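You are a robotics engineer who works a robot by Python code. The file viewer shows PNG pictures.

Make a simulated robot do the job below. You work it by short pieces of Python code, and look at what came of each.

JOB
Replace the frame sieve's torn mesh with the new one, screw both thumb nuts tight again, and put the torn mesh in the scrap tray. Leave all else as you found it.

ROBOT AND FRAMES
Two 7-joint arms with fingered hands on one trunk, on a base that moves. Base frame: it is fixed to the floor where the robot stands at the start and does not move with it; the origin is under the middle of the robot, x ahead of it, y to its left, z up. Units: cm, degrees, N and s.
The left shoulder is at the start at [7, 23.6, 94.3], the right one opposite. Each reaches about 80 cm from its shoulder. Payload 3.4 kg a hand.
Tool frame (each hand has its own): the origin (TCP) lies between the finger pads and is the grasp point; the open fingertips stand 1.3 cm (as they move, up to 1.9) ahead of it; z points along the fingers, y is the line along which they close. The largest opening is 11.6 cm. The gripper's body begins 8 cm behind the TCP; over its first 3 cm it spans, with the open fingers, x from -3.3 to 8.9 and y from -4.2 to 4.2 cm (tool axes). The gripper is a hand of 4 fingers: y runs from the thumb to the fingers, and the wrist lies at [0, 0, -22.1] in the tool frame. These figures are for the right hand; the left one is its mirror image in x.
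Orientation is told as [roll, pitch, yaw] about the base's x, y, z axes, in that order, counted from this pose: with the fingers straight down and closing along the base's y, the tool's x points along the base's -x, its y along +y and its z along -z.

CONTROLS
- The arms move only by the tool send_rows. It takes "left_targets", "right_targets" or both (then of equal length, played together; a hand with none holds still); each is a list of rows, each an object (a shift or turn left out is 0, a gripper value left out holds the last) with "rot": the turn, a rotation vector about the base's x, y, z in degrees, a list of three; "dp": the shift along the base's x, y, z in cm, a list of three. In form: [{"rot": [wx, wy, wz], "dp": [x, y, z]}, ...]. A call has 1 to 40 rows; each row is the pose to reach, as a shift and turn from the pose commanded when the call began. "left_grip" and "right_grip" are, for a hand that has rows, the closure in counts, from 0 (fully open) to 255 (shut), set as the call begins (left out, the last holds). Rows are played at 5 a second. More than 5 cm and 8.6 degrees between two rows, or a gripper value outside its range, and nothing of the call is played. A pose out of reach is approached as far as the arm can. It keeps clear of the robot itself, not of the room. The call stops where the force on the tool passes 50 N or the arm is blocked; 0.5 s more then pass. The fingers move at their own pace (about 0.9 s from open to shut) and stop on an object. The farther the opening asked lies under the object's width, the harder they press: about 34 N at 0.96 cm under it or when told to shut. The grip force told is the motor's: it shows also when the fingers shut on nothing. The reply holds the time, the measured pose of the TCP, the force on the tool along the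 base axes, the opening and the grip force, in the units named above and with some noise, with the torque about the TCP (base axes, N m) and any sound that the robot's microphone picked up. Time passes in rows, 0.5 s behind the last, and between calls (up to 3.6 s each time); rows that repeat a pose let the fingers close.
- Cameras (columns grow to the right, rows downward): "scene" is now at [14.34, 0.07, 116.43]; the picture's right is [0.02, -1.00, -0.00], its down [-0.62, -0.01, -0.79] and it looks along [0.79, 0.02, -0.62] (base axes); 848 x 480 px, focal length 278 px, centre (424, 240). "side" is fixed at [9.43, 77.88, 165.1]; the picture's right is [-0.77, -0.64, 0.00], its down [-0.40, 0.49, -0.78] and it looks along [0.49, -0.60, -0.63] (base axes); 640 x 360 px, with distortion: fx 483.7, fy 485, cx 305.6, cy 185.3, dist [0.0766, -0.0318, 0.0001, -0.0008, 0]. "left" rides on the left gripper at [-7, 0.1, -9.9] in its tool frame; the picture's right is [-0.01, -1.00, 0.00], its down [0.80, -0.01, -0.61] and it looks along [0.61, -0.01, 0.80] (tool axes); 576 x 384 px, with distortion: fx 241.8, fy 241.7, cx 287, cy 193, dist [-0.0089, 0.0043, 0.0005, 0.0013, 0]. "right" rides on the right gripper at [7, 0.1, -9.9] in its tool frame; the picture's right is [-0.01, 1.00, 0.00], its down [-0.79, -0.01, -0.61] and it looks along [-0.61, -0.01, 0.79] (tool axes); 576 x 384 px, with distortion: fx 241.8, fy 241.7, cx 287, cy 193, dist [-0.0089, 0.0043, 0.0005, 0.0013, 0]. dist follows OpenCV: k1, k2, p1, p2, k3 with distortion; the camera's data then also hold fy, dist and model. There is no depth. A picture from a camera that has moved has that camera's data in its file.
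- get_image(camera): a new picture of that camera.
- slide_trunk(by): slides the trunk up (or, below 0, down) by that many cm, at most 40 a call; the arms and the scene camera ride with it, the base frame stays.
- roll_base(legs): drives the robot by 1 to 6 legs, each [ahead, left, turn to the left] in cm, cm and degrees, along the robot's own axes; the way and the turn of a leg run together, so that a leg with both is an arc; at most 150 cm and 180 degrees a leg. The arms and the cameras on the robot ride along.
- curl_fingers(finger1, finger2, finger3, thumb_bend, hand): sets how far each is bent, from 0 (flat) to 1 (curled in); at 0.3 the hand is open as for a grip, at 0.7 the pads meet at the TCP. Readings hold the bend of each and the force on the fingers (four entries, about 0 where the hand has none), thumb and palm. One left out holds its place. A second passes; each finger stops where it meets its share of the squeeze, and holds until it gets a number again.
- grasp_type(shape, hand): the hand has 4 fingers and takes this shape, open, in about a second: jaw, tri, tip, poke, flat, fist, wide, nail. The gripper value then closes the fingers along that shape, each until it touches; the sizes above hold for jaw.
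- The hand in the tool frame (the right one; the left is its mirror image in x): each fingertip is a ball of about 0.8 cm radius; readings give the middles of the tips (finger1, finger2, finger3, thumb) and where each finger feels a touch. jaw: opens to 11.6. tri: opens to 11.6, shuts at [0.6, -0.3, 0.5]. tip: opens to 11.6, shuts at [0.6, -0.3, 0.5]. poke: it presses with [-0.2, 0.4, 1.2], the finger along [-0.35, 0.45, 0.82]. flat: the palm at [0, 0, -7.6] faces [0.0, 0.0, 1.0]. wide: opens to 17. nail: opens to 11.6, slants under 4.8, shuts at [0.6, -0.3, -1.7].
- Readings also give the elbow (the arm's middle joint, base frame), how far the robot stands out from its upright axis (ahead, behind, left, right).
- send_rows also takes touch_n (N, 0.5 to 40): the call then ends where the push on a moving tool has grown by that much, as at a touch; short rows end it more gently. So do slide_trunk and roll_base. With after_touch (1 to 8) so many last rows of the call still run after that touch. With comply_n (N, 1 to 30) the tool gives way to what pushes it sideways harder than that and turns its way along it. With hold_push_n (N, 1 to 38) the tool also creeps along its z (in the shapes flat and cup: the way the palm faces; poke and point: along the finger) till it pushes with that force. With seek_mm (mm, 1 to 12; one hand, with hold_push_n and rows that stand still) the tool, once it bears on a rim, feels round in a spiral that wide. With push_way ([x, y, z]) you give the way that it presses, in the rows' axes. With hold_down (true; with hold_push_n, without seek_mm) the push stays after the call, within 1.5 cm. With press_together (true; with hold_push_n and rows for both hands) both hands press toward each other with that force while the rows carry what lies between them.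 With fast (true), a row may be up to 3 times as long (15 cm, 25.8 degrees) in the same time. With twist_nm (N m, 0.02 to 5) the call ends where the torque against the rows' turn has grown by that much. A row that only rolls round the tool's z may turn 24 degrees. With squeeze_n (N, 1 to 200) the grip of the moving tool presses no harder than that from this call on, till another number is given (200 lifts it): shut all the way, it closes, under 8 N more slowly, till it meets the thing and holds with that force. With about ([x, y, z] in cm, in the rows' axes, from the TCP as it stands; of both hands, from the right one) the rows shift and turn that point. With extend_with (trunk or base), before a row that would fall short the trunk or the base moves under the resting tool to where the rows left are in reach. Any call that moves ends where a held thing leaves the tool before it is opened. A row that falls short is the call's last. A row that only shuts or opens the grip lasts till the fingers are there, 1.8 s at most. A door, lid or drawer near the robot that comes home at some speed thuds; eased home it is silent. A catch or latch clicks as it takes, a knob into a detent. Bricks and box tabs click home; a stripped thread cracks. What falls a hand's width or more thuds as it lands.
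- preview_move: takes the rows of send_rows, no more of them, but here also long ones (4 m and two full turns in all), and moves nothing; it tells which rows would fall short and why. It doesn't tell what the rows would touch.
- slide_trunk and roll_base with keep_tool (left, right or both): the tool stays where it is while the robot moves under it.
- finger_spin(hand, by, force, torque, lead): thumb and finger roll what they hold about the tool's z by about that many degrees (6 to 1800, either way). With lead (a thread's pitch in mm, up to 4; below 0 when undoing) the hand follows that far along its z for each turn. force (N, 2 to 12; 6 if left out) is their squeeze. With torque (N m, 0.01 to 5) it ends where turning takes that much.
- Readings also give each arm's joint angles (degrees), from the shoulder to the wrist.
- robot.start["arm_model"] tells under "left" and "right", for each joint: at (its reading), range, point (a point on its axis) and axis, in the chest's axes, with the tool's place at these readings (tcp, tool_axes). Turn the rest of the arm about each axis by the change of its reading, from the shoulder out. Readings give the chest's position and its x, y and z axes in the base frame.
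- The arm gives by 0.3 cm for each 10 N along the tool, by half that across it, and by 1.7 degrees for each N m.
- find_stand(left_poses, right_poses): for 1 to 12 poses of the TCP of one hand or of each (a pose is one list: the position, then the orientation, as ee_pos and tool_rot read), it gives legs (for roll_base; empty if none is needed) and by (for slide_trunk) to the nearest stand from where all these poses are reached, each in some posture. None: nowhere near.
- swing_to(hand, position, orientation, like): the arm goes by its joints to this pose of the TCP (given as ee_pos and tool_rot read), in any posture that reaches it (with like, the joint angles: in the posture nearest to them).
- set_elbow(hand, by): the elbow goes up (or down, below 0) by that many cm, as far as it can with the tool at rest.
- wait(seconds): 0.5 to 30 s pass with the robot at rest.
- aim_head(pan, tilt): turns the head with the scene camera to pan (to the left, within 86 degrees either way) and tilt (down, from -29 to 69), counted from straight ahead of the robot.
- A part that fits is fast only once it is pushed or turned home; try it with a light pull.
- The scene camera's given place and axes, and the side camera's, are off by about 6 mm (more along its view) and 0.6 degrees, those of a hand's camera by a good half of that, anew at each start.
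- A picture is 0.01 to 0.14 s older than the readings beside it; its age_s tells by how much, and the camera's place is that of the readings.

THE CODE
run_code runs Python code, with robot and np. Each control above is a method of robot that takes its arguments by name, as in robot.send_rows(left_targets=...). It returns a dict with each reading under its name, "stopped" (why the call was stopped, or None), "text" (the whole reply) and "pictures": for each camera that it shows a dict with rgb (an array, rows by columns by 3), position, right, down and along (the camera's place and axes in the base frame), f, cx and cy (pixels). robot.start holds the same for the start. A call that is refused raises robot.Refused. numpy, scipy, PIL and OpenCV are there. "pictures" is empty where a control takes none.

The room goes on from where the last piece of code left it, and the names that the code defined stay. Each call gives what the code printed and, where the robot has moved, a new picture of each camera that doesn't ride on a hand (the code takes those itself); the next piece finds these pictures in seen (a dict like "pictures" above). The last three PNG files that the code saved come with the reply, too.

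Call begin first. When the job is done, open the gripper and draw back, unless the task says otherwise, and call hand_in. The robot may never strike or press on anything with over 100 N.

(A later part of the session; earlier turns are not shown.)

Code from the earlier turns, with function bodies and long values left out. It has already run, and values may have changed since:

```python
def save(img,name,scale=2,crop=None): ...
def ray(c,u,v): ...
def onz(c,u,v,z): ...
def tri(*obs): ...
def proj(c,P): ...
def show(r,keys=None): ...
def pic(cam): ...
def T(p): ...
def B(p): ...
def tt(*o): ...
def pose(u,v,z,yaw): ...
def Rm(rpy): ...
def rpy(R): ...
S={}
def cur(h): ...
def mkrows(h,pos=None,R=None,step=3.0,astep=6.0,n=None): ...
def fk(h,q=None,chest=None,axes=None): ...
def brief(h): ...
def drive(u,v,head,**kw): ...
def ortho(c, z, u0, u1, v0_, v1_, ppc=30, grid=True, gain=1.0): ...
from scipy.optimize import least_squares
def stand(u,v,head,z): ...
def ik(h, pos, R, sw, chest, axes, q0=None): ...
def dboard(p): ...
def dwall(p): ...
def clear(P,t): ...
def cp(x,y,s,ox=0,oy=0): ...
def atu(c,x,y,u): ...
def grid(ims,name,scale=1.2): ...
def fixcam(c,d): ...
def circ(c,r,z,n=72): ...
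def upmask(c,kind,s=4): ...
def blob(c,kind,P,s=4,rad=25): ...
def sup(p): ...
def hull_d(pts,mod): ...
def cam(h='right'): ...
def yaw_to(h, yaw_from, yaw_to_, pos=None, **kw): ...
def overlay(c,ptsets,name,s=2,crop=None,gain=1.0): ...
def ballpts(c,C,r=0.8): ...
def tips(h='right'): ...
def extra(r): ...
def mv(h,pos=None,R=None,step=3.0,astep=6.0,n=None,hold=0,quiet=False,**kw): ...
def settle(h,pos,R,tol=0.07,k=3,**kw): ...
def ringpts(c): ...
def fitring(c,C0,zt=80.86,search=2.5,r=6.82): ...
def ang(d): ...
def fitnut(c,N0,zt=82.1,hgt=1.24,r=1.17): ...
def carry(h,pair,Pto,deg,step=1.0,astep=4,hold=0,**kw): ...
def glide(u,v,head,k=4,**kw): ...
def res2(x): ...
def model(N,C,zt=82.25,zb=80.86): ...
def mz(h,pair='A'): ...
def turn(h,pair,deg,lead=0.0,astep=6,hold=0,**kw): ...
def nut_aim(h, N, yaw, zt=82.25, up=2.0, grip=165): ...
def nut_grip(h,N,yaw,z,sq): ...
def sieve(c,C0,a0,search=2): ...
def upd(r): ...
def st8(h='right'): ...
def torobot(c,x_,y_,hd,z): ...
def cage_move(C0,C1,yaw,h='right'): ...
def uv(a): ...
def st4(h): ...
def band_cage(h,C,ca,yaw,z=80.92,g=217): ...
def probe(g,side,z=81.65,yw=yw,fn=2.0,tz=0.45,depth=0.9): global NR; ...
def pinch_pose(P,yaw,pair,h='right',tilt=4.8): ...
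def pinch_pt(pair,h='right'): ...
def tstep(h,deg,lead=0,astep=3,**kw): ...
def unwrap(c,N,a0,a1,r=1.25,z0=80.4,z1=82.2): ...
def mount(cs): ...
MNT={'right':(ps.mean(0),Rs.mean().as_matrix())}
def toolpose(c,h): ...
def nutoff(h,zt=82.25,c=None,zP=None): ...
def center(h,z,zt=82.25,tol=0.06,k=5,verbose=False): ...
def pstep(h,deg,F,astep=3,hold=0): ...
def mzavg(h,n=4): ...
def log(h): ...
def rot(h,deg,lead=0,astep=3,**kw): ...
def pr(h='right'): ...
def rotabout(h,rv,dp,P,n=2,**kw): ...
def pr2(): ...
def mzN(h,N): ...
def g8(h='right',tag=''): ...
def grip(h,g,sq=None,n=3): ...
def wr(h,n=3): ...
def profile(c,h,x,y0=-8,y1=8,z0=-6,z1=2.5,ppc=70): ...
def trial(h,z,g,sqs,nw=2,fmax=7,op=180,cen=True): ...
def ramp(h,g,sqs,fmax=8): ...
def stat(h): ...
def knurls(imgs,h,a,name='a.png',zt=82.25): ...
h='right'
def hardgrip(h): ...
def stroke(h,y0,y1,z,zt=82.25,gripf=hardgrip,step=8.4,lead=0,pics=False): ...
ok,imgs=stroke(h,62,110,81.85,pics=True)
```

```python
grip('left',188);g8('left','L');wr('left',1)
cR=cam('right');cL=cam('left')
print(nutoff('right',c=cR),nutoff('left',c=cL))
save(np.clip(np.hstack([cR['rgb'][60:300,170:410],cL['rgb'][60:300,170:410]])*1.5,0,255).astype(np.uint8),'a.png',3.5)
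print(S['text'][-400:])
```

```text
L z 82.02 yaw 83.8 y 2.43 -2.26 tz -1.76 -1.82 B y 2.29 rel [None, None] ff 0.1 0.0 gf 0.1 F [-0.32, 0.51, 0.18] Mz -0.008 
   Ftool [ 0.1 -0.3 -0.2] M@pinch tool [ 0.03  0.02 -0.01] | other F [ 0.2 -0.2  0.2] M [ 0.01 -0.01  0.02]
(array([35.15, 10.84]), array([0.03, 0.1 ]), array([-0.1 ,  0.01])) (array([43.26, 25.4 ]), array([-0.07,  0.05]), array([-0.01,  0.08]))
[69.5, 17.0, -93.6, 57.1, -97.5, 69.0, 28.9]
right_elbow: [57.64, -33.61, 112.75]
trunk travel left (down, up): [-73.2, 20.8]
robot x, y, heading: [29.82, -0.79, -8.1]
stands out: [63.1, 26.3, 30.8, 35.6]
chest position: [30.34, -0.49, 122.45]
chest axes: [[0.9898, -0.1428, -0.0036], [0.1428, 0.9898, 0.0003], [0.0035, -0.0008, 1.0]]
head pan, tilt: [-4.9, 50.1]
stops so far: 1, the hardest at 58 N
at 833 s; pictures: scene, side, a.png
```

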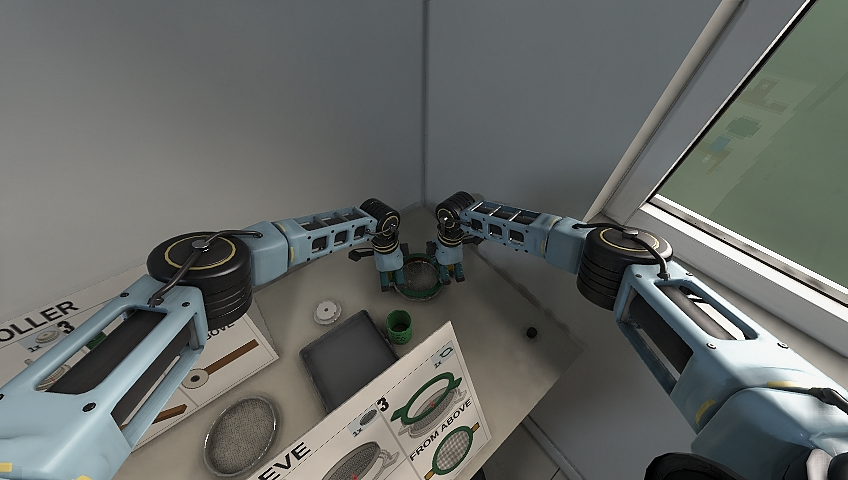

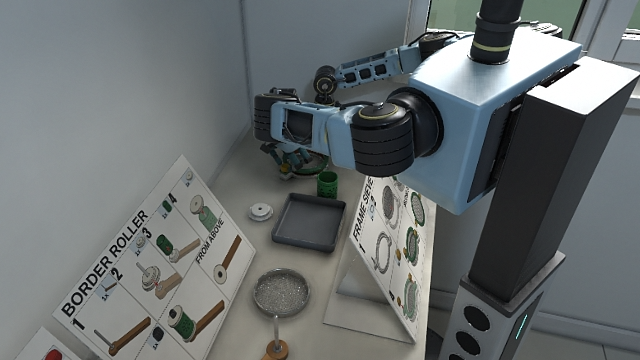

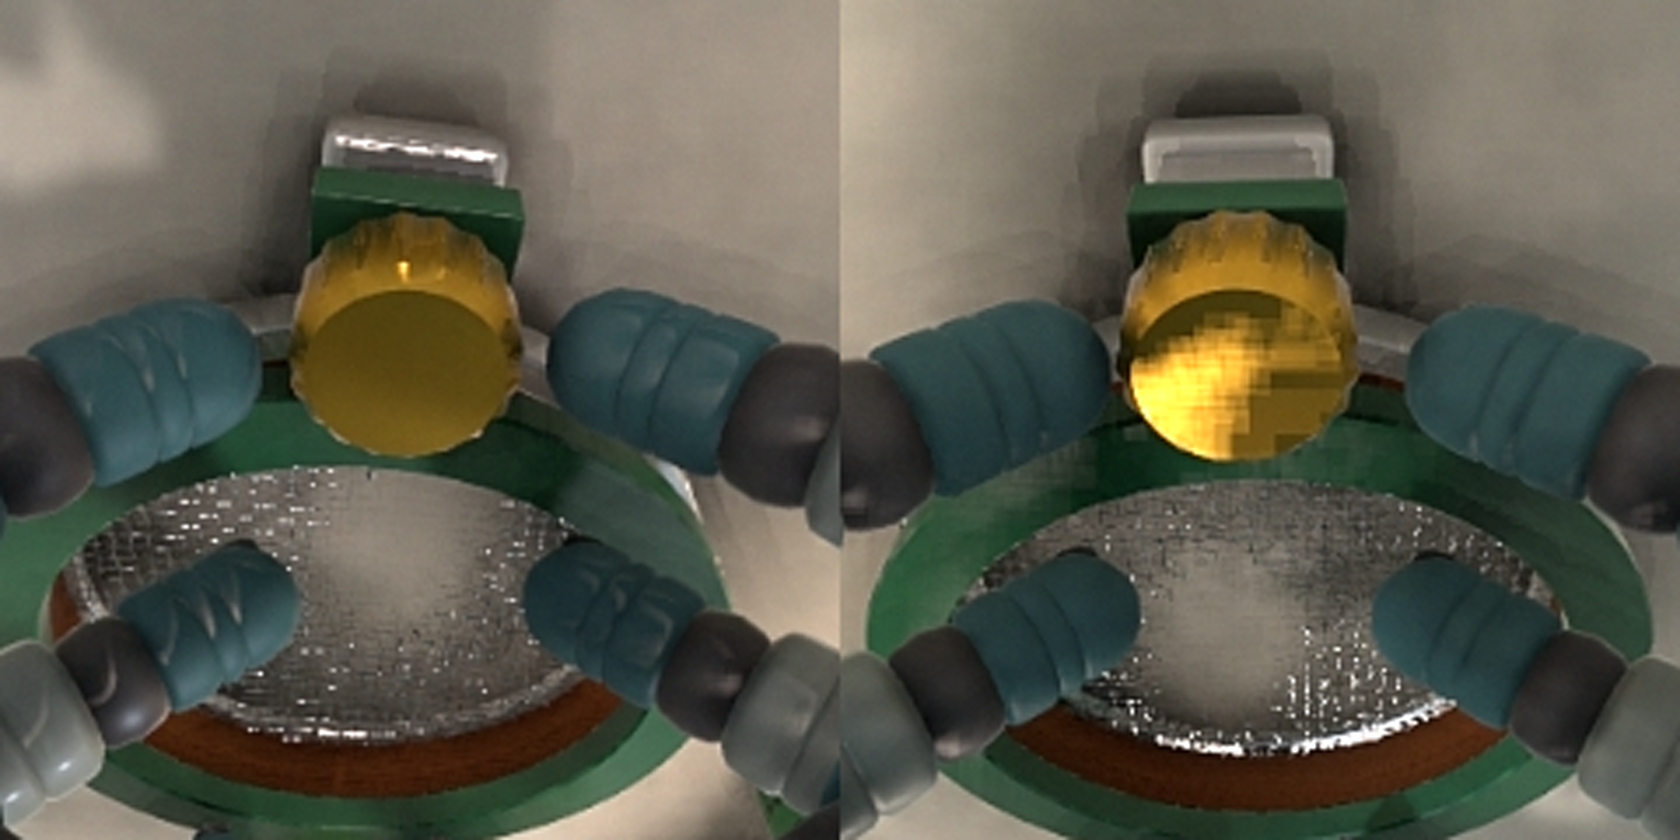

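```python
MNT['left']=(MNT['left'][0]+np.array([0,0.17,0]),MNT['left'][1])
rot('right',84-S['right_tool_rot'][2],astep=6)
print(center('right',81.65,tol=0.05));okR=ramp('right',236,[3,8])
ok,imgs=stroke('left',76,92,81.62,step=8.4,pics=True);g8('right','R');brief('left')
save(np.clip(np.hstack([c['rgb'][90:220,235:345] for c in imgs])*1.2,0,255).astype(np.uint8),'a.png',3)
```

```text
(array([35.05, 10.68]), array([-0.  , -0.05]))
  sq3 z 81.76 yaw 84.0 y 1.72 -1.87 tz -1.88 -1.81 B y 1.37 rel [[0.02, -0.54, 0.14], [-0.01, 0.68, 0.07]] ff 2.3 1.7 gf 2.9 F [-0.24, -0.11, 0.12] Mz 0.035 
  sq8 z 81.76 yaw 84.1 y 1.66 -1.85 tz -1.81 -1.75 B y 0.93 rel [[0.05, -0.55, 0.03], [0.05, 0.59, -0.07]] ff 8.2 7.7 gf 7.9 F [-0.58, -0.09, 0.11] Mz 0.066 
(array([43.17, 25.31]), array([ 0.03, -0.01]))
  sq4 z 81.53 yaw 76.1 y 1.94 -1.81 tz -1.77 -1.85 B y 1.35 rel [[0.12, -0.72, -0.01], [0.08, 0.6, 0.06]] ff 4.5 5.1 gf 4.1 F [0.77, -0.47, 0.73] Mz 0.003 
  sq14 z 81.54 yaw 76.1 y 1.76 -1.77 tz -1.71 -1.73 B y 0.73 rel [[-0.04, -0.43, 0.02], [0.17, 0.7, -0.1]] ff 13.4 14.3 gf 14.1 F [0.79, -1.05, 0.04] Mz 0.02 
  sq27 z 81.51 yaw 76.2 y 1.76 -1.77 tz -1.71 -1.73 B y 0.55 rel [[0.07, -0.47, 0.03], [0.2, 0.55, -0.12]] ff 26.6 27.3 gf 27.0 F [0.69, -1.31, 0.21] Mz 0.014 
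  sq200 z 81.51 yaw 76.2 y 1.68 -1.77 tz -1.69 -1.73 B y 0.55 rel [[-0.05, -0.42, -0.05], [0.16, 0.57, 0.0]] ff 32.9 33.5 gf 33.7 F [0.3, -1.06, -0.19] Mz 0.035 
turn z 81.50 yaw 83.8 y 1.68 -1.77 tz -1.69 -1.73 B y 0.55 rel [[0.13, -0.34, 0.02], [0.07, 0.53, -0.15]] ff 35.4 33.5 gf 33.9 F [-1.7, -0.5, -0.5] Mz -0.253 
turn z 81.43 yaw 91.6 y 1.68 -1.70 tz -1.69 -1.77 B y 0.55 rel [[0.11, -0.41, -0.06], [-0.04, 0.51, 0.01]] ff 34.5 33.9 gf 34.3 F [-0.7, -0.9, 0.1] Mz -0.225 
R z 81.77 yaw 84.1 y 1.51 -1.85 tz -1.81 -1.75 B y 0.93 rel [[-0.12, -0.31, 0.17], [-0.04, 0.39, -0.01]] ff 8.2 8.7 gf 7.8 F [0.77, 0.36, 0.2] Mz 0.03 
left stop: None | T [42.37 23.5  80.  ] B [84.47, -5.39, 80.0] rot [0.1, 4.5, 92.1] F [-0.2, -0.6, 0.0] M [-0.03, -0.02, -0.01] w 3.11 ff 0.0
   q [75.0, 5.4, -107.4, 51.1, -87.8, 62.1, 57.2] sh [ 14.07  66.93 122.43] el [ 36.01  52.39 114.45] wr [ 43.03  25.4  102.13] t 844.3
at 844 s; pictures: scene, side, a.png
```

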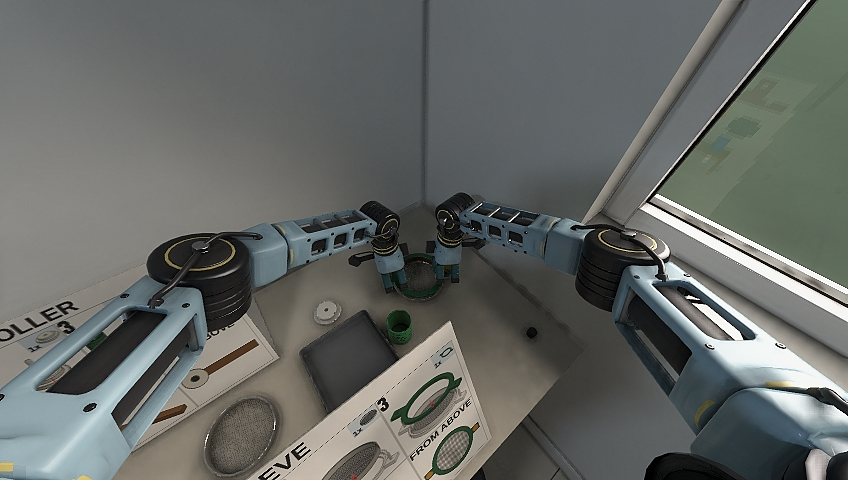

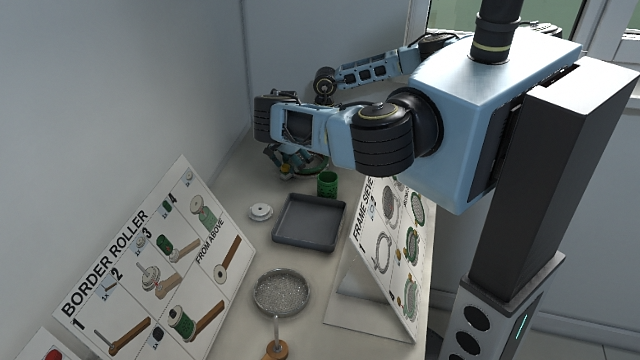

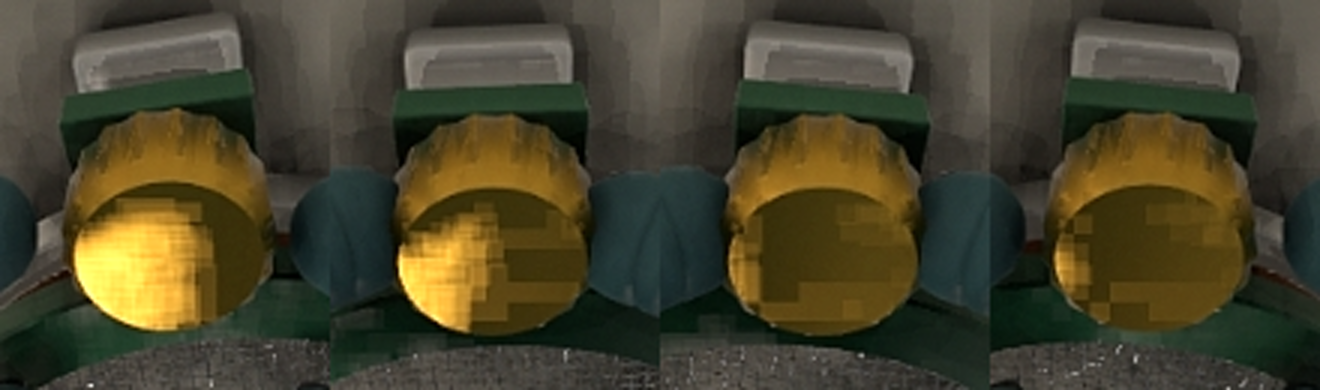

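```python
ok,imgs=stroke('left',76,92,81.62,step=8.4,pics=True);g8('right','R')
if ok:
    ok,im2=stroke('left',76,92,81.65,step=8.4,pics=True,gripf=lambda h: ramp(h,240,[4,14]));imgs+=im2;g8('right','R')
save(np.clip(np.hstack([c['rgb'][90:220,235:345] for c in imgs])*1.2,0,255).astype(np.uint8),'a.png',2)
```

```text
(array([43.09, 25.38]), array([ 0.02, -0.01]))
  sq4 z 81.50 yaw 76.1 y 1.97 -1.90 tz -1.82 -1.80 B y 1.51 rel [[-0.1, -0.74, 0.03], [0.06, 0.64, 0.04]] ff 3.1 3.3 gf 3.4 F [0.09, -0.37, -0.28] Mz 0.044 
  sq14 z 81.51 yaw 76.1 y 1.74 -1.84 tz -1.73 -1.83 B y 0.73 rel [[0.0, -0.45, 0.01], [0.2, 0.52, 0.05]] ff 13.9 14.7 gf 14.1 F [0.57, 0.29, 0.06] Mz 0.1 
  sq27 z 81.49 yaw 76.2 y 1.65 -1.67 tz -1.82 -1.85 B y 0.54 rel [[-0.05, -0.37, 0.04], [0.07, 0.42, 0.0]] ff 26.9 27.8 gf 27.2 F [0.36, 0.47, 0.15] Mz 0.119 
  sq200 z 81.49 yaw 76.2 y 1.65 -1.67 tz -1.82 -1.85 B y 0.54 rel [[-0.02, -0.26, -0.03], [0.22, 0.36, 0.08]] ff 33.3 34.0 gf 34.2 F [1.18, 0.73, -0.39] Mz 0.066 
turn z 81.46 yaw 83.9 y 1.65 -1.67 tz -1.82 -1.85 B y 0.54 rel [[-0.11, -0.42, 0.0], [0.17, 0.42, -0.03]] ff 33.1 32.0 gf 34.1 F [-1.4, 1.1, -0.2] Mz -0.171 
turn z 81.47 yaw 92.0 y 1.35 -1.31 tz -2.00 -2.02 B y 0.40 rel [[0.04, -0.02, -0.06], [-0.11, 0.14, 0.1]] ff 33.2 31.6 gf 34.0 F [0.6, 0.4, -0.1] Mz -0.168 
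ABORT stroke
R z 81.99 yaw 84.1 y 0.58 -1.35 tz -2.27 -1.82 B y 0.98 rel [[0.0, 0.01, 0.51], [-0.12, 0.37, 0.06]] ff 8.2 0.5 gf 0.8 F [0.27, 0.83, 8.94] Mz -0.031
at 853 s; pictures: scene, side, a.png
```

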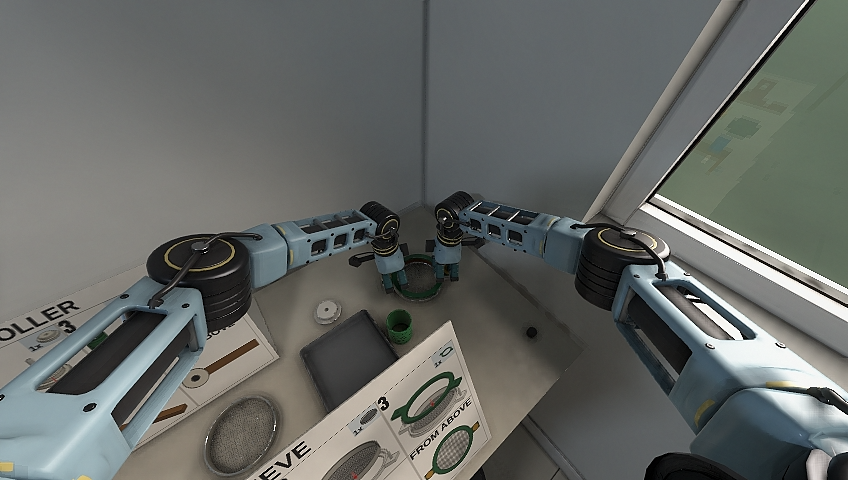

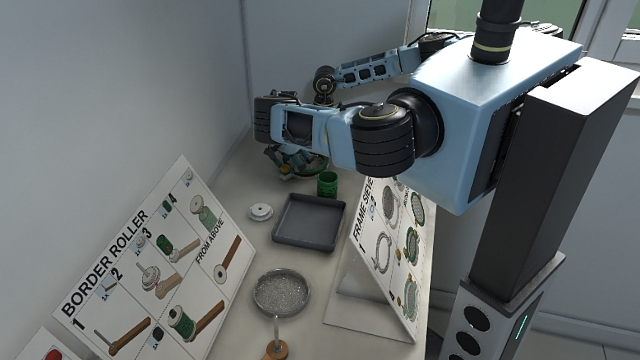

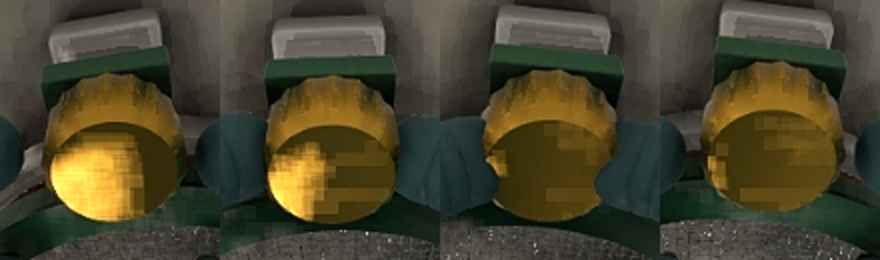

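```python
grip('right',188,n=4);g8('right','R');wr('right',1);st4('right');st4('left')
cR=cam('right');cL=cam('left')
print(nutoff('right',c=cR),nutoff('left',c=cL))
save(np.clip(np.hstack([cR['rgb'][60:300,170:410],cL['rgb'][60:300,170:410]])*1.5,0,255).astype(np.uint8),'a.png',3.5)
```

```text
R z 82.43 yaw 84.0 y 2.27 -2.42 tz -1.76 -1.74 B y 2.33 rel [[0.12, -0.22, 0.69], None] ff 6.9 0.0 gf 0.0 F [1.44, -0.08, 3.79] Mz 0.043 
   Ftool [-0.4 -2.8 -7.2] M@pinch tool [-0.12  0.01  0.03] | other F [ 0.4 -0.2 -0.1] M [0.05 0.   0.01]
   right tcp [36.3  12.52 80.86] w 3.02 gf 0.1 tips [[2.27, -1.76], [2.32, -1.73], [-2.35, -1.69], [-2.42, -1.74]] ff [7.3, 0.0, 0.1, 0.1, 0.0, 0.0] F [3.6, -0.5, 6.1] touch [[2.16, 2.11, -1.04], None, None, None]
   left tcp [42.2  23.65 80.  ] w 3.05 gf 0.0 tips [[2.36, -1.68], [2.28, -1.72], [-2.25, -1.7], [-2.43, -1.71]] ff [0.0, 0.0, 0.0, 0.0, 0.2, 0.0] F [0.5, -0.2, -0.4] touch None
(array([34.43, 11.49]), array([-0.87,  0.63]), array([-0.09,  1.07])) (array([43.41, 25.34]), array([ 0.3 , -0.03]), array([-0.09, -0.29]))
at 856 s; pictures: scene, side, a.png
```

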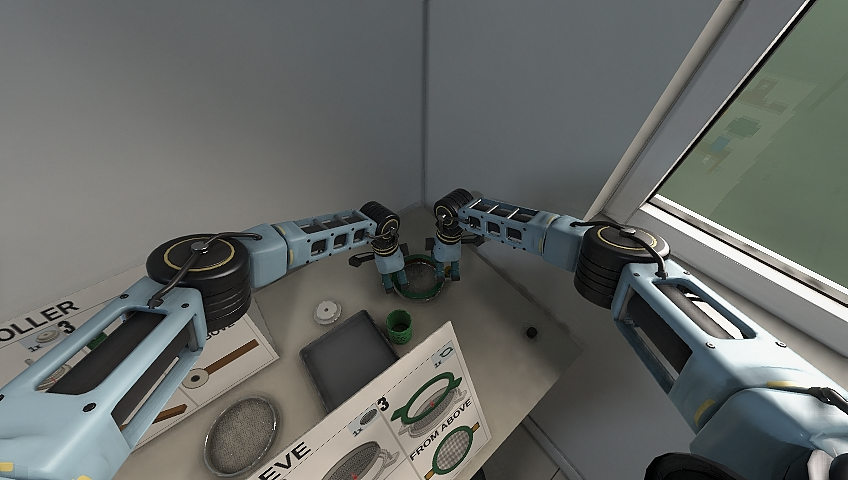

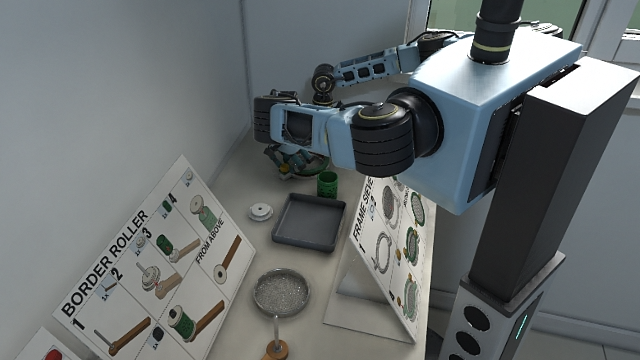

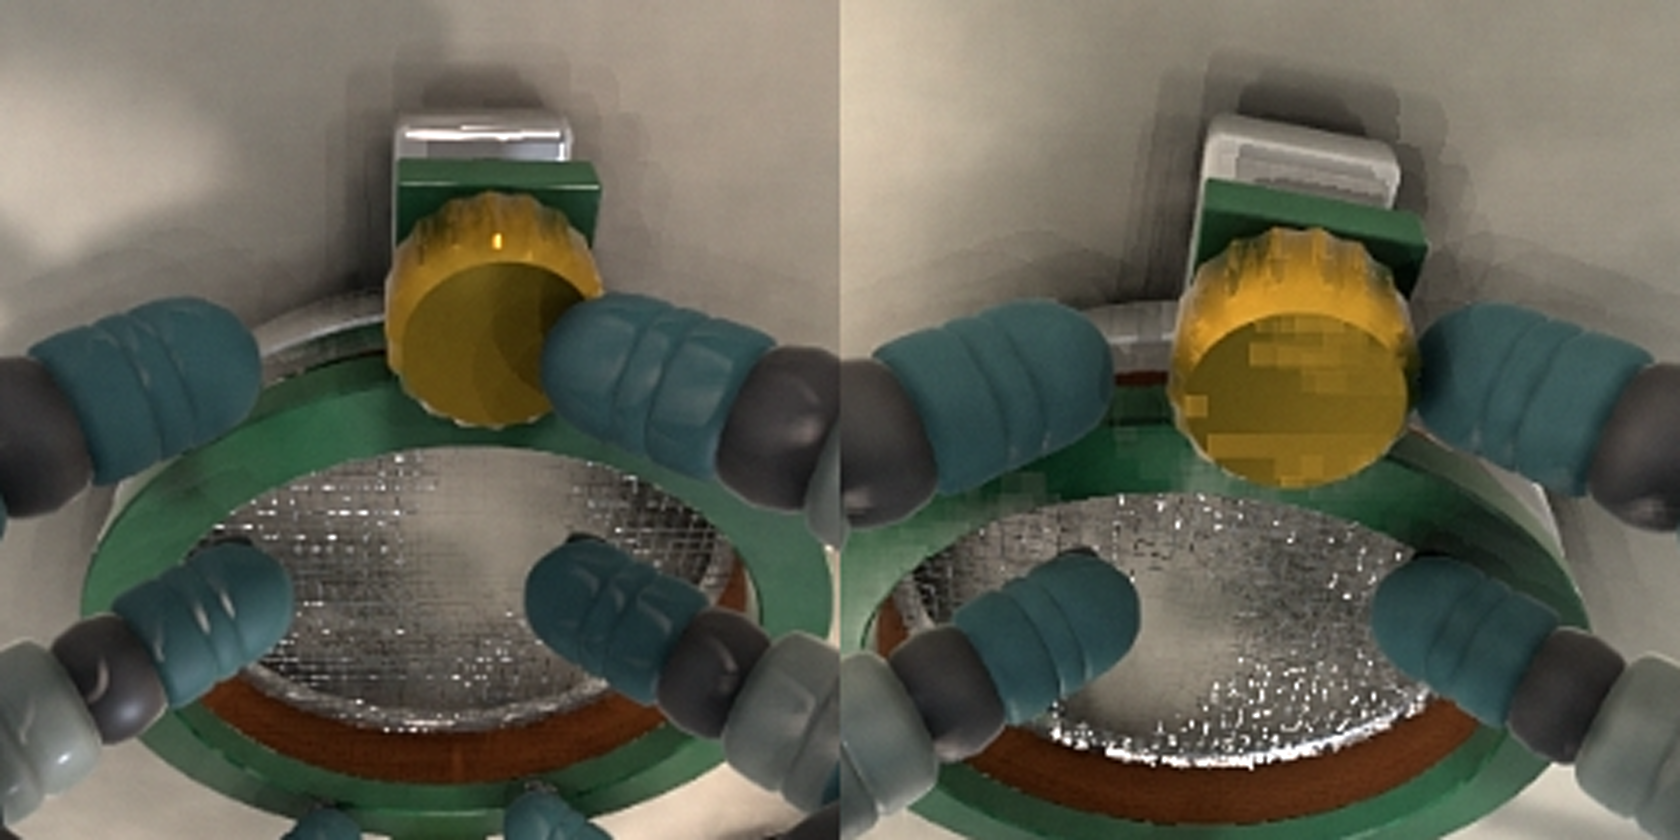

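```python
mv('right',cur('right')[0]+[0,0,1.2],step=0.6,quiet=True);pr('right')
N,d,dt=nutoff('right');mv('right',cur('right')[0]+np.r_[B(d)-B([0,0]),0],quiet=True)
print(center('right',83.3),center('right',81.7));grip('right',200,3);g8('right','R')
med=lambda h: ramp(h,240,[4,20])
ok,imgs=stroke('left',76,92,81.65,step=8.4,pics=True,gripf=med);g8('right','R')
save(np.clip(np.hstack([c['rgb'][90:220,235:345] for c in imgs])*1.2,0,255).astype(np.uint8),'a.png',3)
```

```text
!! off by [-0.27 -0.12 -0.66]
[36.01 12.53 81.4 ] [-0.1, -5.1, 84.1] F [-0.6, 0.7, 0.2] M [-0.03, 0.02, 0.01] tips [1.89, 2.62, -1.57] [1.73, -2.42, -1.74] ff [0.3, 0.1, 0.0, 0.0, 0.0, 0.0] 0.1 None None
(array([34.5 , 11.43]), array([-0.05, -0.01])) (array([34.41, 11.37]), array([-0.02,  0.02]))
R z 81.63 yaw 84.1 y 2.06 -1.92 tz -1.70 -1.78 B y 2.08 rel [None, None] ff 0.1 0.1 gf 0.2 F [0.13, 0.01, 0.21] Mz -0.028 
(array([43.37, 25.39]), array([-0.03, -0.03]))
  sq4 z 81.53 yaw 76.0 y 1.97 -1.96 tz -1.84 -1.77 B y 1.29 rel [[-0.05, -0.71, 0.05], [0.14, 0.65, 0.0]] ff 2.7 2.3 gf 4.5 F [0.0, -0.03, -0.25] Mz 0.019 
  sq20 z 81.56 yaw 76.1 y 1.74 -1.76 tz -1.70 -1.90 B y 0.55 rel [[-0.03, -0.54, -0.1], [0.13, 0.36, 0.03]] ff 18.1 18.5 gf 19.8 F [0.09, -0.23, -0.39] Mz 0.022 
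turn z 81.59 yaw 83.8 y 1.74 -1.76 tz -1.70 -1.90 B y 0.60 rel [[-0.03, -0.56, -0.06], [0.15, 0.57, 0.0]] ff 18.0 17.5 gf 19.8 F [-0.5, 0.2, 0.1] Mz -0.111 
turn z 81.60 yaw 91.7 y 1.74 -1.82 tz -1.70 -1.91 B y 0.60 rel [[0.11, -0.48, -0.07], [-0.14, 0.52, -0.02]] ff 18.9 18.0 gf 20.0 F [-1.5, 0.1, 0.0] Mz -0.161 
R z 81.63 yaw 84.1 y 2.06 -2.06 tz -1.70 -1.68 B y 2.08 rel [None, [-0.03, 0.74, 0.02]] ff 0.0 0.6 gf 0.0 F [0.45, 0.02, 0.01] Mz 0.055
at 869 s; pictures: scene, side, a.png
```

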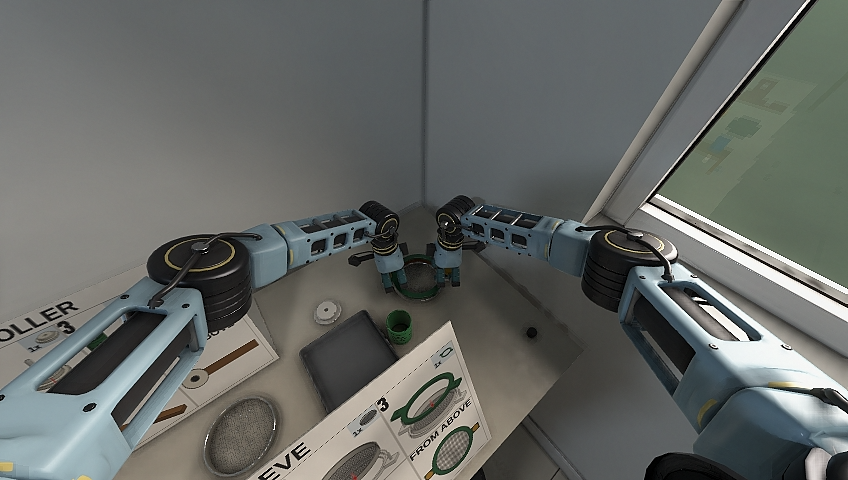

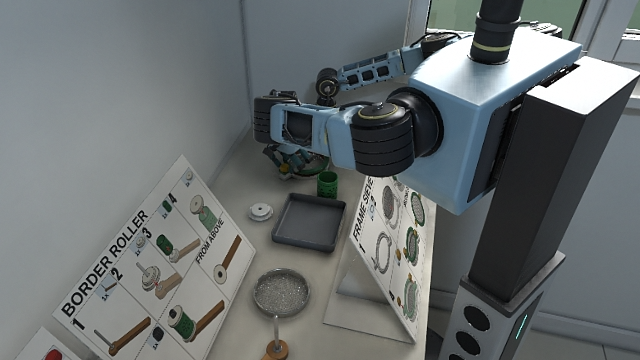

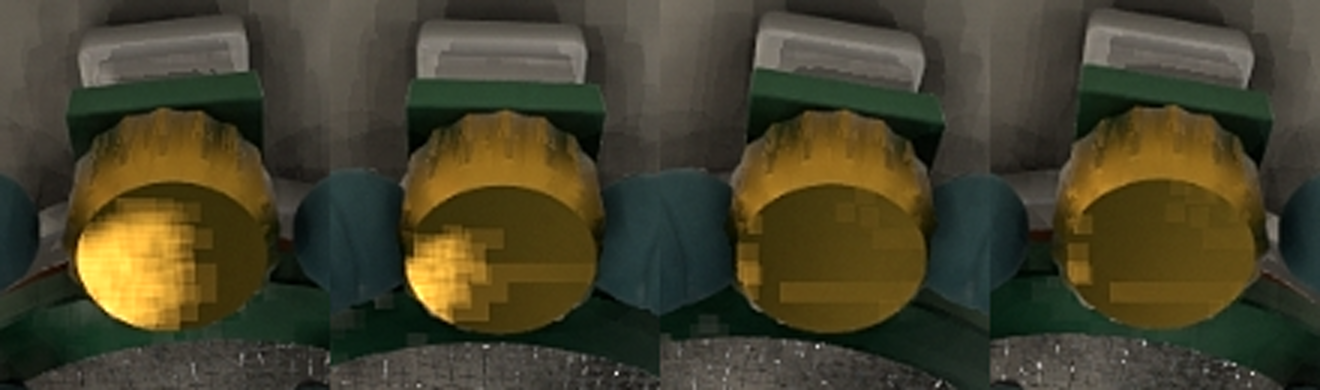

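```python
allimg=[]
for k in range(2):
    ok,imgs=stroke('left',70,95,81.7,step=8.4,pics=True,gripf=lambda h: ramp(h,240,[4,16]));g8('right','R');allimg+=imgs
    if not ok: break
save(np.clip(np.hstack([c['rgb'][90:220,235:345] for c in allimg])*1.2,0,255).astype(np.uint8),'a.png',1.8)
```

```text
(array([43.27, 25.26]), array([-0.01, -0.  ]))
  sq4 z 81.56 yaw 70.2 y 1.93 -1.95 tz -1.78 -1.78 B y 1.23 rel [[0.15, -0.68, -0.09], [-0.23, 0.63, 0.0]] ff 2.7 2.4 gf 3.7 F [-0.33, 0.05, -0.12] Mz -0.023 
  sq16 z 81.54 yaw 70.0 y 1.78 -1.77 tz -1.82 -1.81 B y 0.60 rel [[-0.04, -0.43, -0.02], [-0.02, 0.48, -0.11]] ff 15.0 15.0 gf 16.3 F [-0.31, -0.38, 0.07] Mz -0.006 
turn z 81.59 yaw 78.1 y 1.78 -1.77 tz -1.82 -1.81 B y 0.78 rel [[0.0, -0.63, 0.04], [-0.08, 0.44, -0.01]] ff 8.0 8.7 gf 11.3 F [0.1, -0.6, 0.4] Mz -0.075 
turn z 81.64 yaw 86.3 y 1.63 -1.61 tz -1.79 -1.79 B y 0.57 rel [[0.14, -0.42, -0.02], [-0.12, 0.29, 0.01]] ff 15.4 15.8 gf 16.2 F [-0.5, -1.0, -1.0] Mz -0.179 
turn z 81.71 yaw 94.8 y 1.55 -1.49 tz -1.82 -1.79 B y 0.44 rel [[-0.26, -0.37, 0.69], [-0.37, 0.25, 0.57]] ff 9.8 11.4 gf 7.1 F [0.7, 0.2, 1.5] Mz -0.005 
ABORT stroke
R z 81.63 yaw 84.1 y 2.06 -2.08 tz -1.70 -1.69 B y 2.08 rel [None, None] ff 0.0 0.2 gf 0.1 F [0.37, -0.32, 0.24] Mz -0.014
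at 876 s; pictures: scene, side, a.png
```

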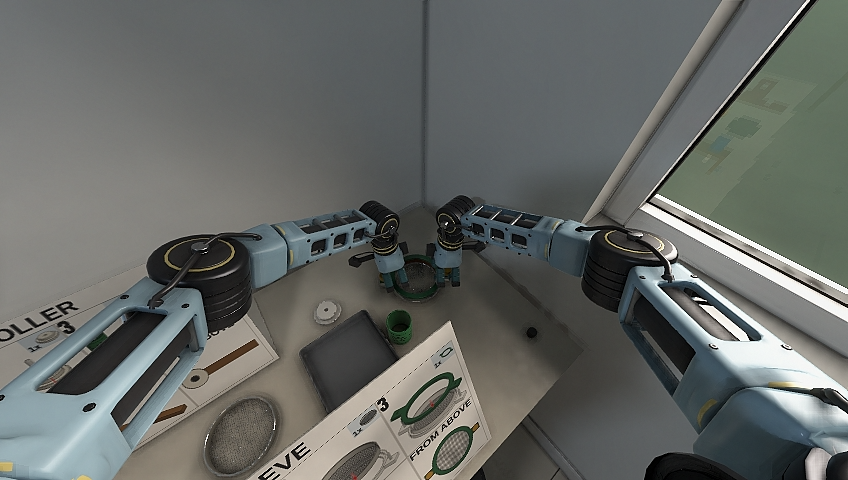

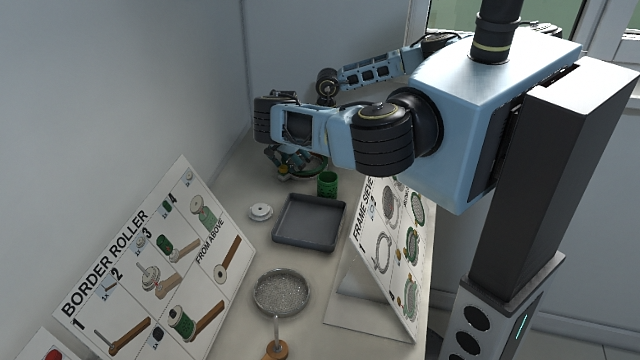

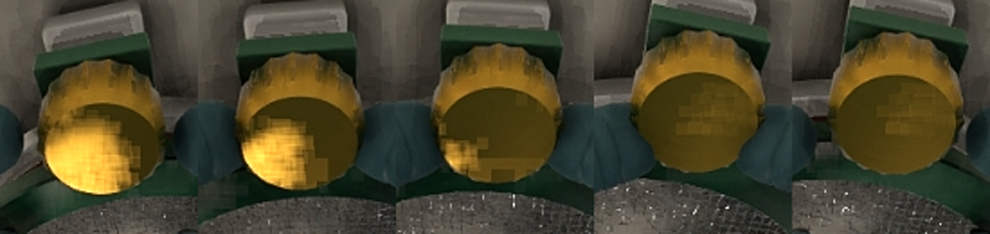

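```python
def hold(h,z=81.6,sq=6,zt=82.25):
    grip(h,188,n=2);print(center(h,z,zt,tol=0.06));return ramp(h,236,[3,sq])
def quick(h): return ramp(h,240,[4,20]) and ramp(h,255,[200])
hold('right')
allimg=[]
for k in range(2):
    ok,imgs=stroke('left',77,92,81.65,step=7.5,pics=True,gripf=quick);g8('right','R');allimg+=imgs
    if not ok or not stat('right'): break
if not stat('right'): grip('right',188)
save(np.clip(np.hstack([c['rgb'][90:220,235:345] for c in allimg])*1.2,0,255).astype(np.uint8),'a.png',2.2)
```

```text
(array([34.8 , 11.79]), array([ 0.03, -0.01]))
  sq3 z 81.59 yaw 84.1 y 1.82 -1.98 tz -1.65 -1.84 B y 1.47 rel [[0.12, -0.71, -0.03], [-0.04, 0.57, 0.06]] ff 2.7 2.2 gf 2.5 F [-0.25, -0.02, 0.31] Mz 0.012 
  sq6 z 81.59 yaw 84.1 y 1.73 -1.98 tz -1.68 -1.84 B y 1.08 rel [[-0.14, -0.61, -0.05], [0.0, 0.61, 0.06]] ff 5.5 5.1 gf 6.5 F [-0.28, 0.67, -0.02] Mz 0.012 
(array([43.54, 26.06]), array([ 0.  , -0.01]))
  sq4 z 81.61 yaw 77.1 y 1.91 -1.86 tz -1.87 -1.78 B y 1.60 rel [[0.0, -0.56, 0.06], [-0.02, 0.56, -0.01]] ff 3.2 3.7 gf 4.4 F [0.19, -0.1, -0.17] Mz 0.007 
  sq20 z 81.68 yaw 77.1 y 1.77 -1.78 tz -1.70 -1.66 B y 0.89 rel [[-0.05, -0.53, -0.02], [-0.01, 0.53, -0.05]] ff 10.7 11.7 gf 9.1 F [0.37, -0.98, -0.01] Mz 0.061 
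  sq200 z 81.57 yaw 77.0 y 1.76 -1.68 tz -1.87 -1.91 B y 0.53 rel [[-0.1, -0.37, 0.11], [-0.08, 0.43, 0.05]] ff 30.2 30.5 gf 33.9 F [0.19, -2.47, 0.06] Mz -0.035 
turn z 81.61 yaw 84.5 y 1.76 -1.68 tz -1.87 -1.91 B y 0.53 rel [[0.06, -0.5, 0.04], [-0.1, 0.33, -0.08]] ff 30.7 31.0 gf 33.9 F [-1.3, -2.5, 0.6] Mz -0.091 
turn z 81.55 yaw 91.8 y 1.76 -1.68 tz -1.87 -1.91 B y 0.53 rel [[-0.04, -0.53, 0.11], [-0.14, 0.51, -0.03]] ff 30.7 30.0 gf 34.0 F [-0.5, -2.3, -0.3] Mz -0.041 
R z 81.59 yaw 84.1 y 1.73 -1.98 tz -1.68 -1.84 B y 1.08 rel [[-0.01, -0.67, -0.04], [0.01, 0.58, 0.09]] ff 6.5 6.3 gf 6.2 F [0.14, 1.52, 0.19] Mz -0.037 
(array([43.51, 26.  ]), array([0.05, 0.02]))
  sq4 z 81.63 yaw 77.2 y 1.80 -1.95 tz -1.76 -1.78 B y 1.31 rel [[0.1, -0.63, 0.08], [0.03, 0.71, -0.1]] ff 3.4 3.1 gf 4.0 F [-0.01, -0.04, 0.42] Mz 0.064 
  sq20 z 81.59 yaw 77.1 y 1.66 -1.80 tz -1.80 -1.83 B y 0.57 rel [[0.03, -0.46, -0.01], [-0.02, 0.45, 0.03]] ff 18.9 18.9 gf 19.8 F [-0.33, -0.02, 0.07] Mz -0.001 
  sq200 z 81.59 yaw 77.1 y 1.66 -1.82 tz -1.80 -1.87 B y 0.51 rel [[0.09, -0.46, 0.04], [-0.04, 0.5, -0.03]] ff 32.5 32.4 gf 33.5 F [0.14, -0.22, -0.08] Mz 0.008 
turn z 81.60 yaw 84.9 y 1.28 -1.50 tz -1.90 -2.02 B y 0.34 rel [[0.03, -0.09, 0.37], [0.11, 0.17, 0.56]] ff 29.3 29.3 gf 34.0 F [-0.2, 0.5, 0.7] Mz -0.025 
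ABORT stroke
R z 81.80 yaw 84.1 y 1.41 -1.71 tz -1.84 -1.87 B y 0.94 rel [[0.06, -0.32, 0.34], [0.07, 0.22, 0.14]] ff 4.6 5.0 gf 6.2 F [0.28, -0.36, 1.45] Mz 0.013
at 902 s; pictures: scene, side, a.png
```

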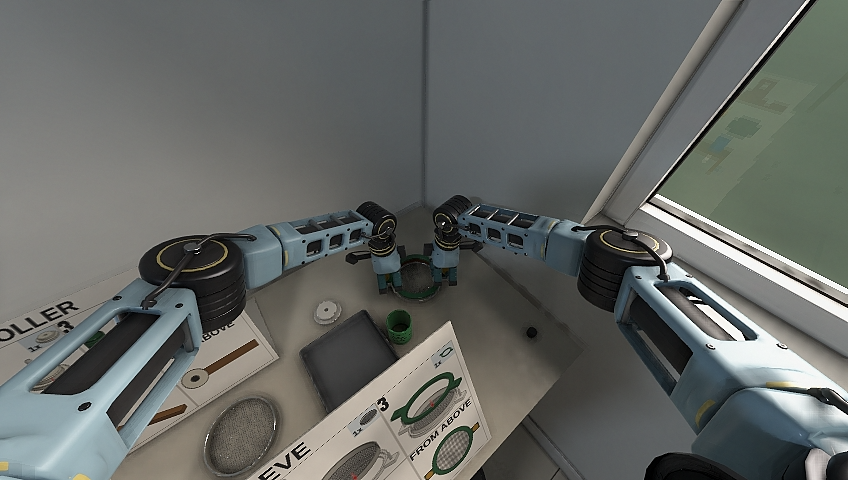

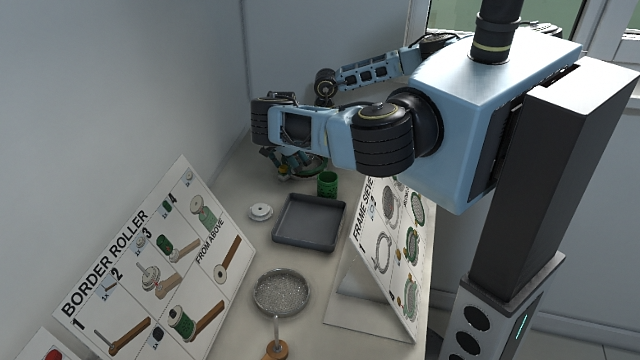

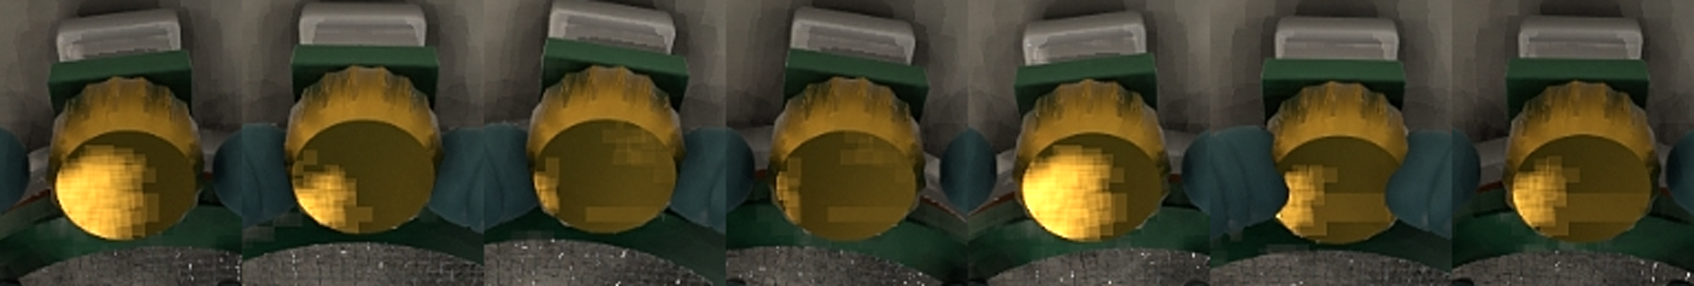

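```python
def nutz(cs,N0,zt0):
    bs=[blob(c,'nut',B([*N0,zt0-0.5]),rad=40) for c in cs]
    if any(b is None for b in bs): return None
    bs=[b[::4] for b in bs]
    f=lambda x: np.concatenate([hull_d(b,proj(c,np.vstack([circ(x[:2],1.23,x[2]-1.15,48),circ(x[:2],1.23,x[2],48)]))) for b,c in zip(bs,cs)])
    s=least_squares(f,np.r_[N0,zt0],loss='soft_l1',f_scale=0.5,diff_step=1e-4);s=least_squares(f,s.x,loss='cauchy',f_scale=0.5,diff_step=1e-4)
    return s.x
def light(h,y0,y1,z,zt,sq=4,lead=0.0,sub=34,pics=None,release=True):
    c0=cam(h);rot(h,y0-S[h+'_tool_rot'][2],astep=8.4);c1=cam(h)
    N,dt=center(h,z,zt,tol=0.06)
    x=nutz([c0,c1],N,zt);print('N',N,'two-view',x)
    if not ramp(h,232,[sq],fmax=5): return False
    if pics is not None: pics.append(cam(h))
    n=int(np.ceil(abs(y1-y0)/sub));ok=True
    for i in range(n):
        rot(h,(y1-y0)/n,lead=lead,astep=8.5);g8(h,'   turn')
        if pics is not None: pics.append(cam(h))
        if not stat(h): print('ABORT stroke');ok=False;break
    if release or not ok: grip(h,186)
    return ok
def strip(imgs,name='a.png',gain=1.3,box=(235,85,345,220)):
    a=np.hstack([c['rgb'][box[1]:box[3],box[0]:box[2]] for c in imgs]);save(np.clip(a*gain,0,255).astype(np.uint8),name,min(3,1900/a.shape[1]))
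print(center('right',81.7));grip('right',198,3);g8('right','R')
print(center('left',81.95))
ims=[];ok=light('left',40,130,81.9,82.25,sub=30,pics=ims);brief('left');g8('right','R');strip(ims)
```

```text
(array([35.33, 11.18]), array([ 0.01, -0.04]))
R z 81.60 yaw 84.2 y 2.06 -2.10 tz -1.86 -1.69 B y 2.04 rel [None, [-0.02, 0.73, -0.02]] ff 0.1 0.5 gf 0.0 F [-0.39, 0.01, 0.79] Mz -0.036 
(array([43.38, 25.89]), array([ 0.03, -0.03]))
N [43.48 25.78] two-view [43.23 25.62 81.91]
  sq4 z 81.81 yaw 39.8 y 1.90 -1.94 tz -1.71 -1.70 B y 1.50 rel [[0.04, -0.65, -0.01], [-0.02, 0.67, 0.07]] ff 3.7 4.6 gf 4.3 F [0.02, -0.09, 0.31] Mz 0.006 
   turn z 81.97 yaw 69.9 y 2.02 -1.73 tz -1.65 -1.70 B y 1.46 rel [[0.06, -0.62, 0.07], [0.24, 0.49, -0.01]] ff 4.8 3.6 gf 3.3 F [-0.2, 0.6, -1.2] Mz -0.028 
   turn z 82.02 yaw 100.0 y 1.99 -1.73 tz -1.72 -1.70 B y 1.46 rel [[-0.01, -0.63, 0.03], [0.13, 0.55, 0.01]] ff 4.7 3.8 gf 2.7 F [-2.2, 0.0, 0.4] Mz -0.074 
   turn z 81.71 yaw 129.9 y 1.88 -1.73 tz -1.72 -1.70 B y 1.46 rel [[0.0, -0.54, -0.03], [0.05, 0.56, 0.03]] ff 4.5 4.2 gf 3.2 F [-0.7, -0.1, 0.2] Mz -0.022 
left stop: None | T [44.07 23.87 80.1 ] B [85.85, -4.34, 80.1] rot [-0.1, 4.4, 129.8] F [-0.3, 0.9, 0.3] M [-0.01, -0.03, -0.01] w 3.14 ff 0.0
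   q [76.1, 6.2, -108.8, 51.9, -89.4, 61.1, 96.1] sh [ 14.06  66.78 122.55] el [ 36.33  52.51 115.01] wr [ 43.49  25.64 102.52] t 914.5
R z 81.54 yaw 84.2 y 2.06 -2.06 tz -1.86 -1.64 B y 2.04 rel [None, None] ff 0.0 0.1 gf 0.1 F [0.26, -0.12, 0.13] Mz 0.022
at 915 s; pictures: scene, side, a.png
```

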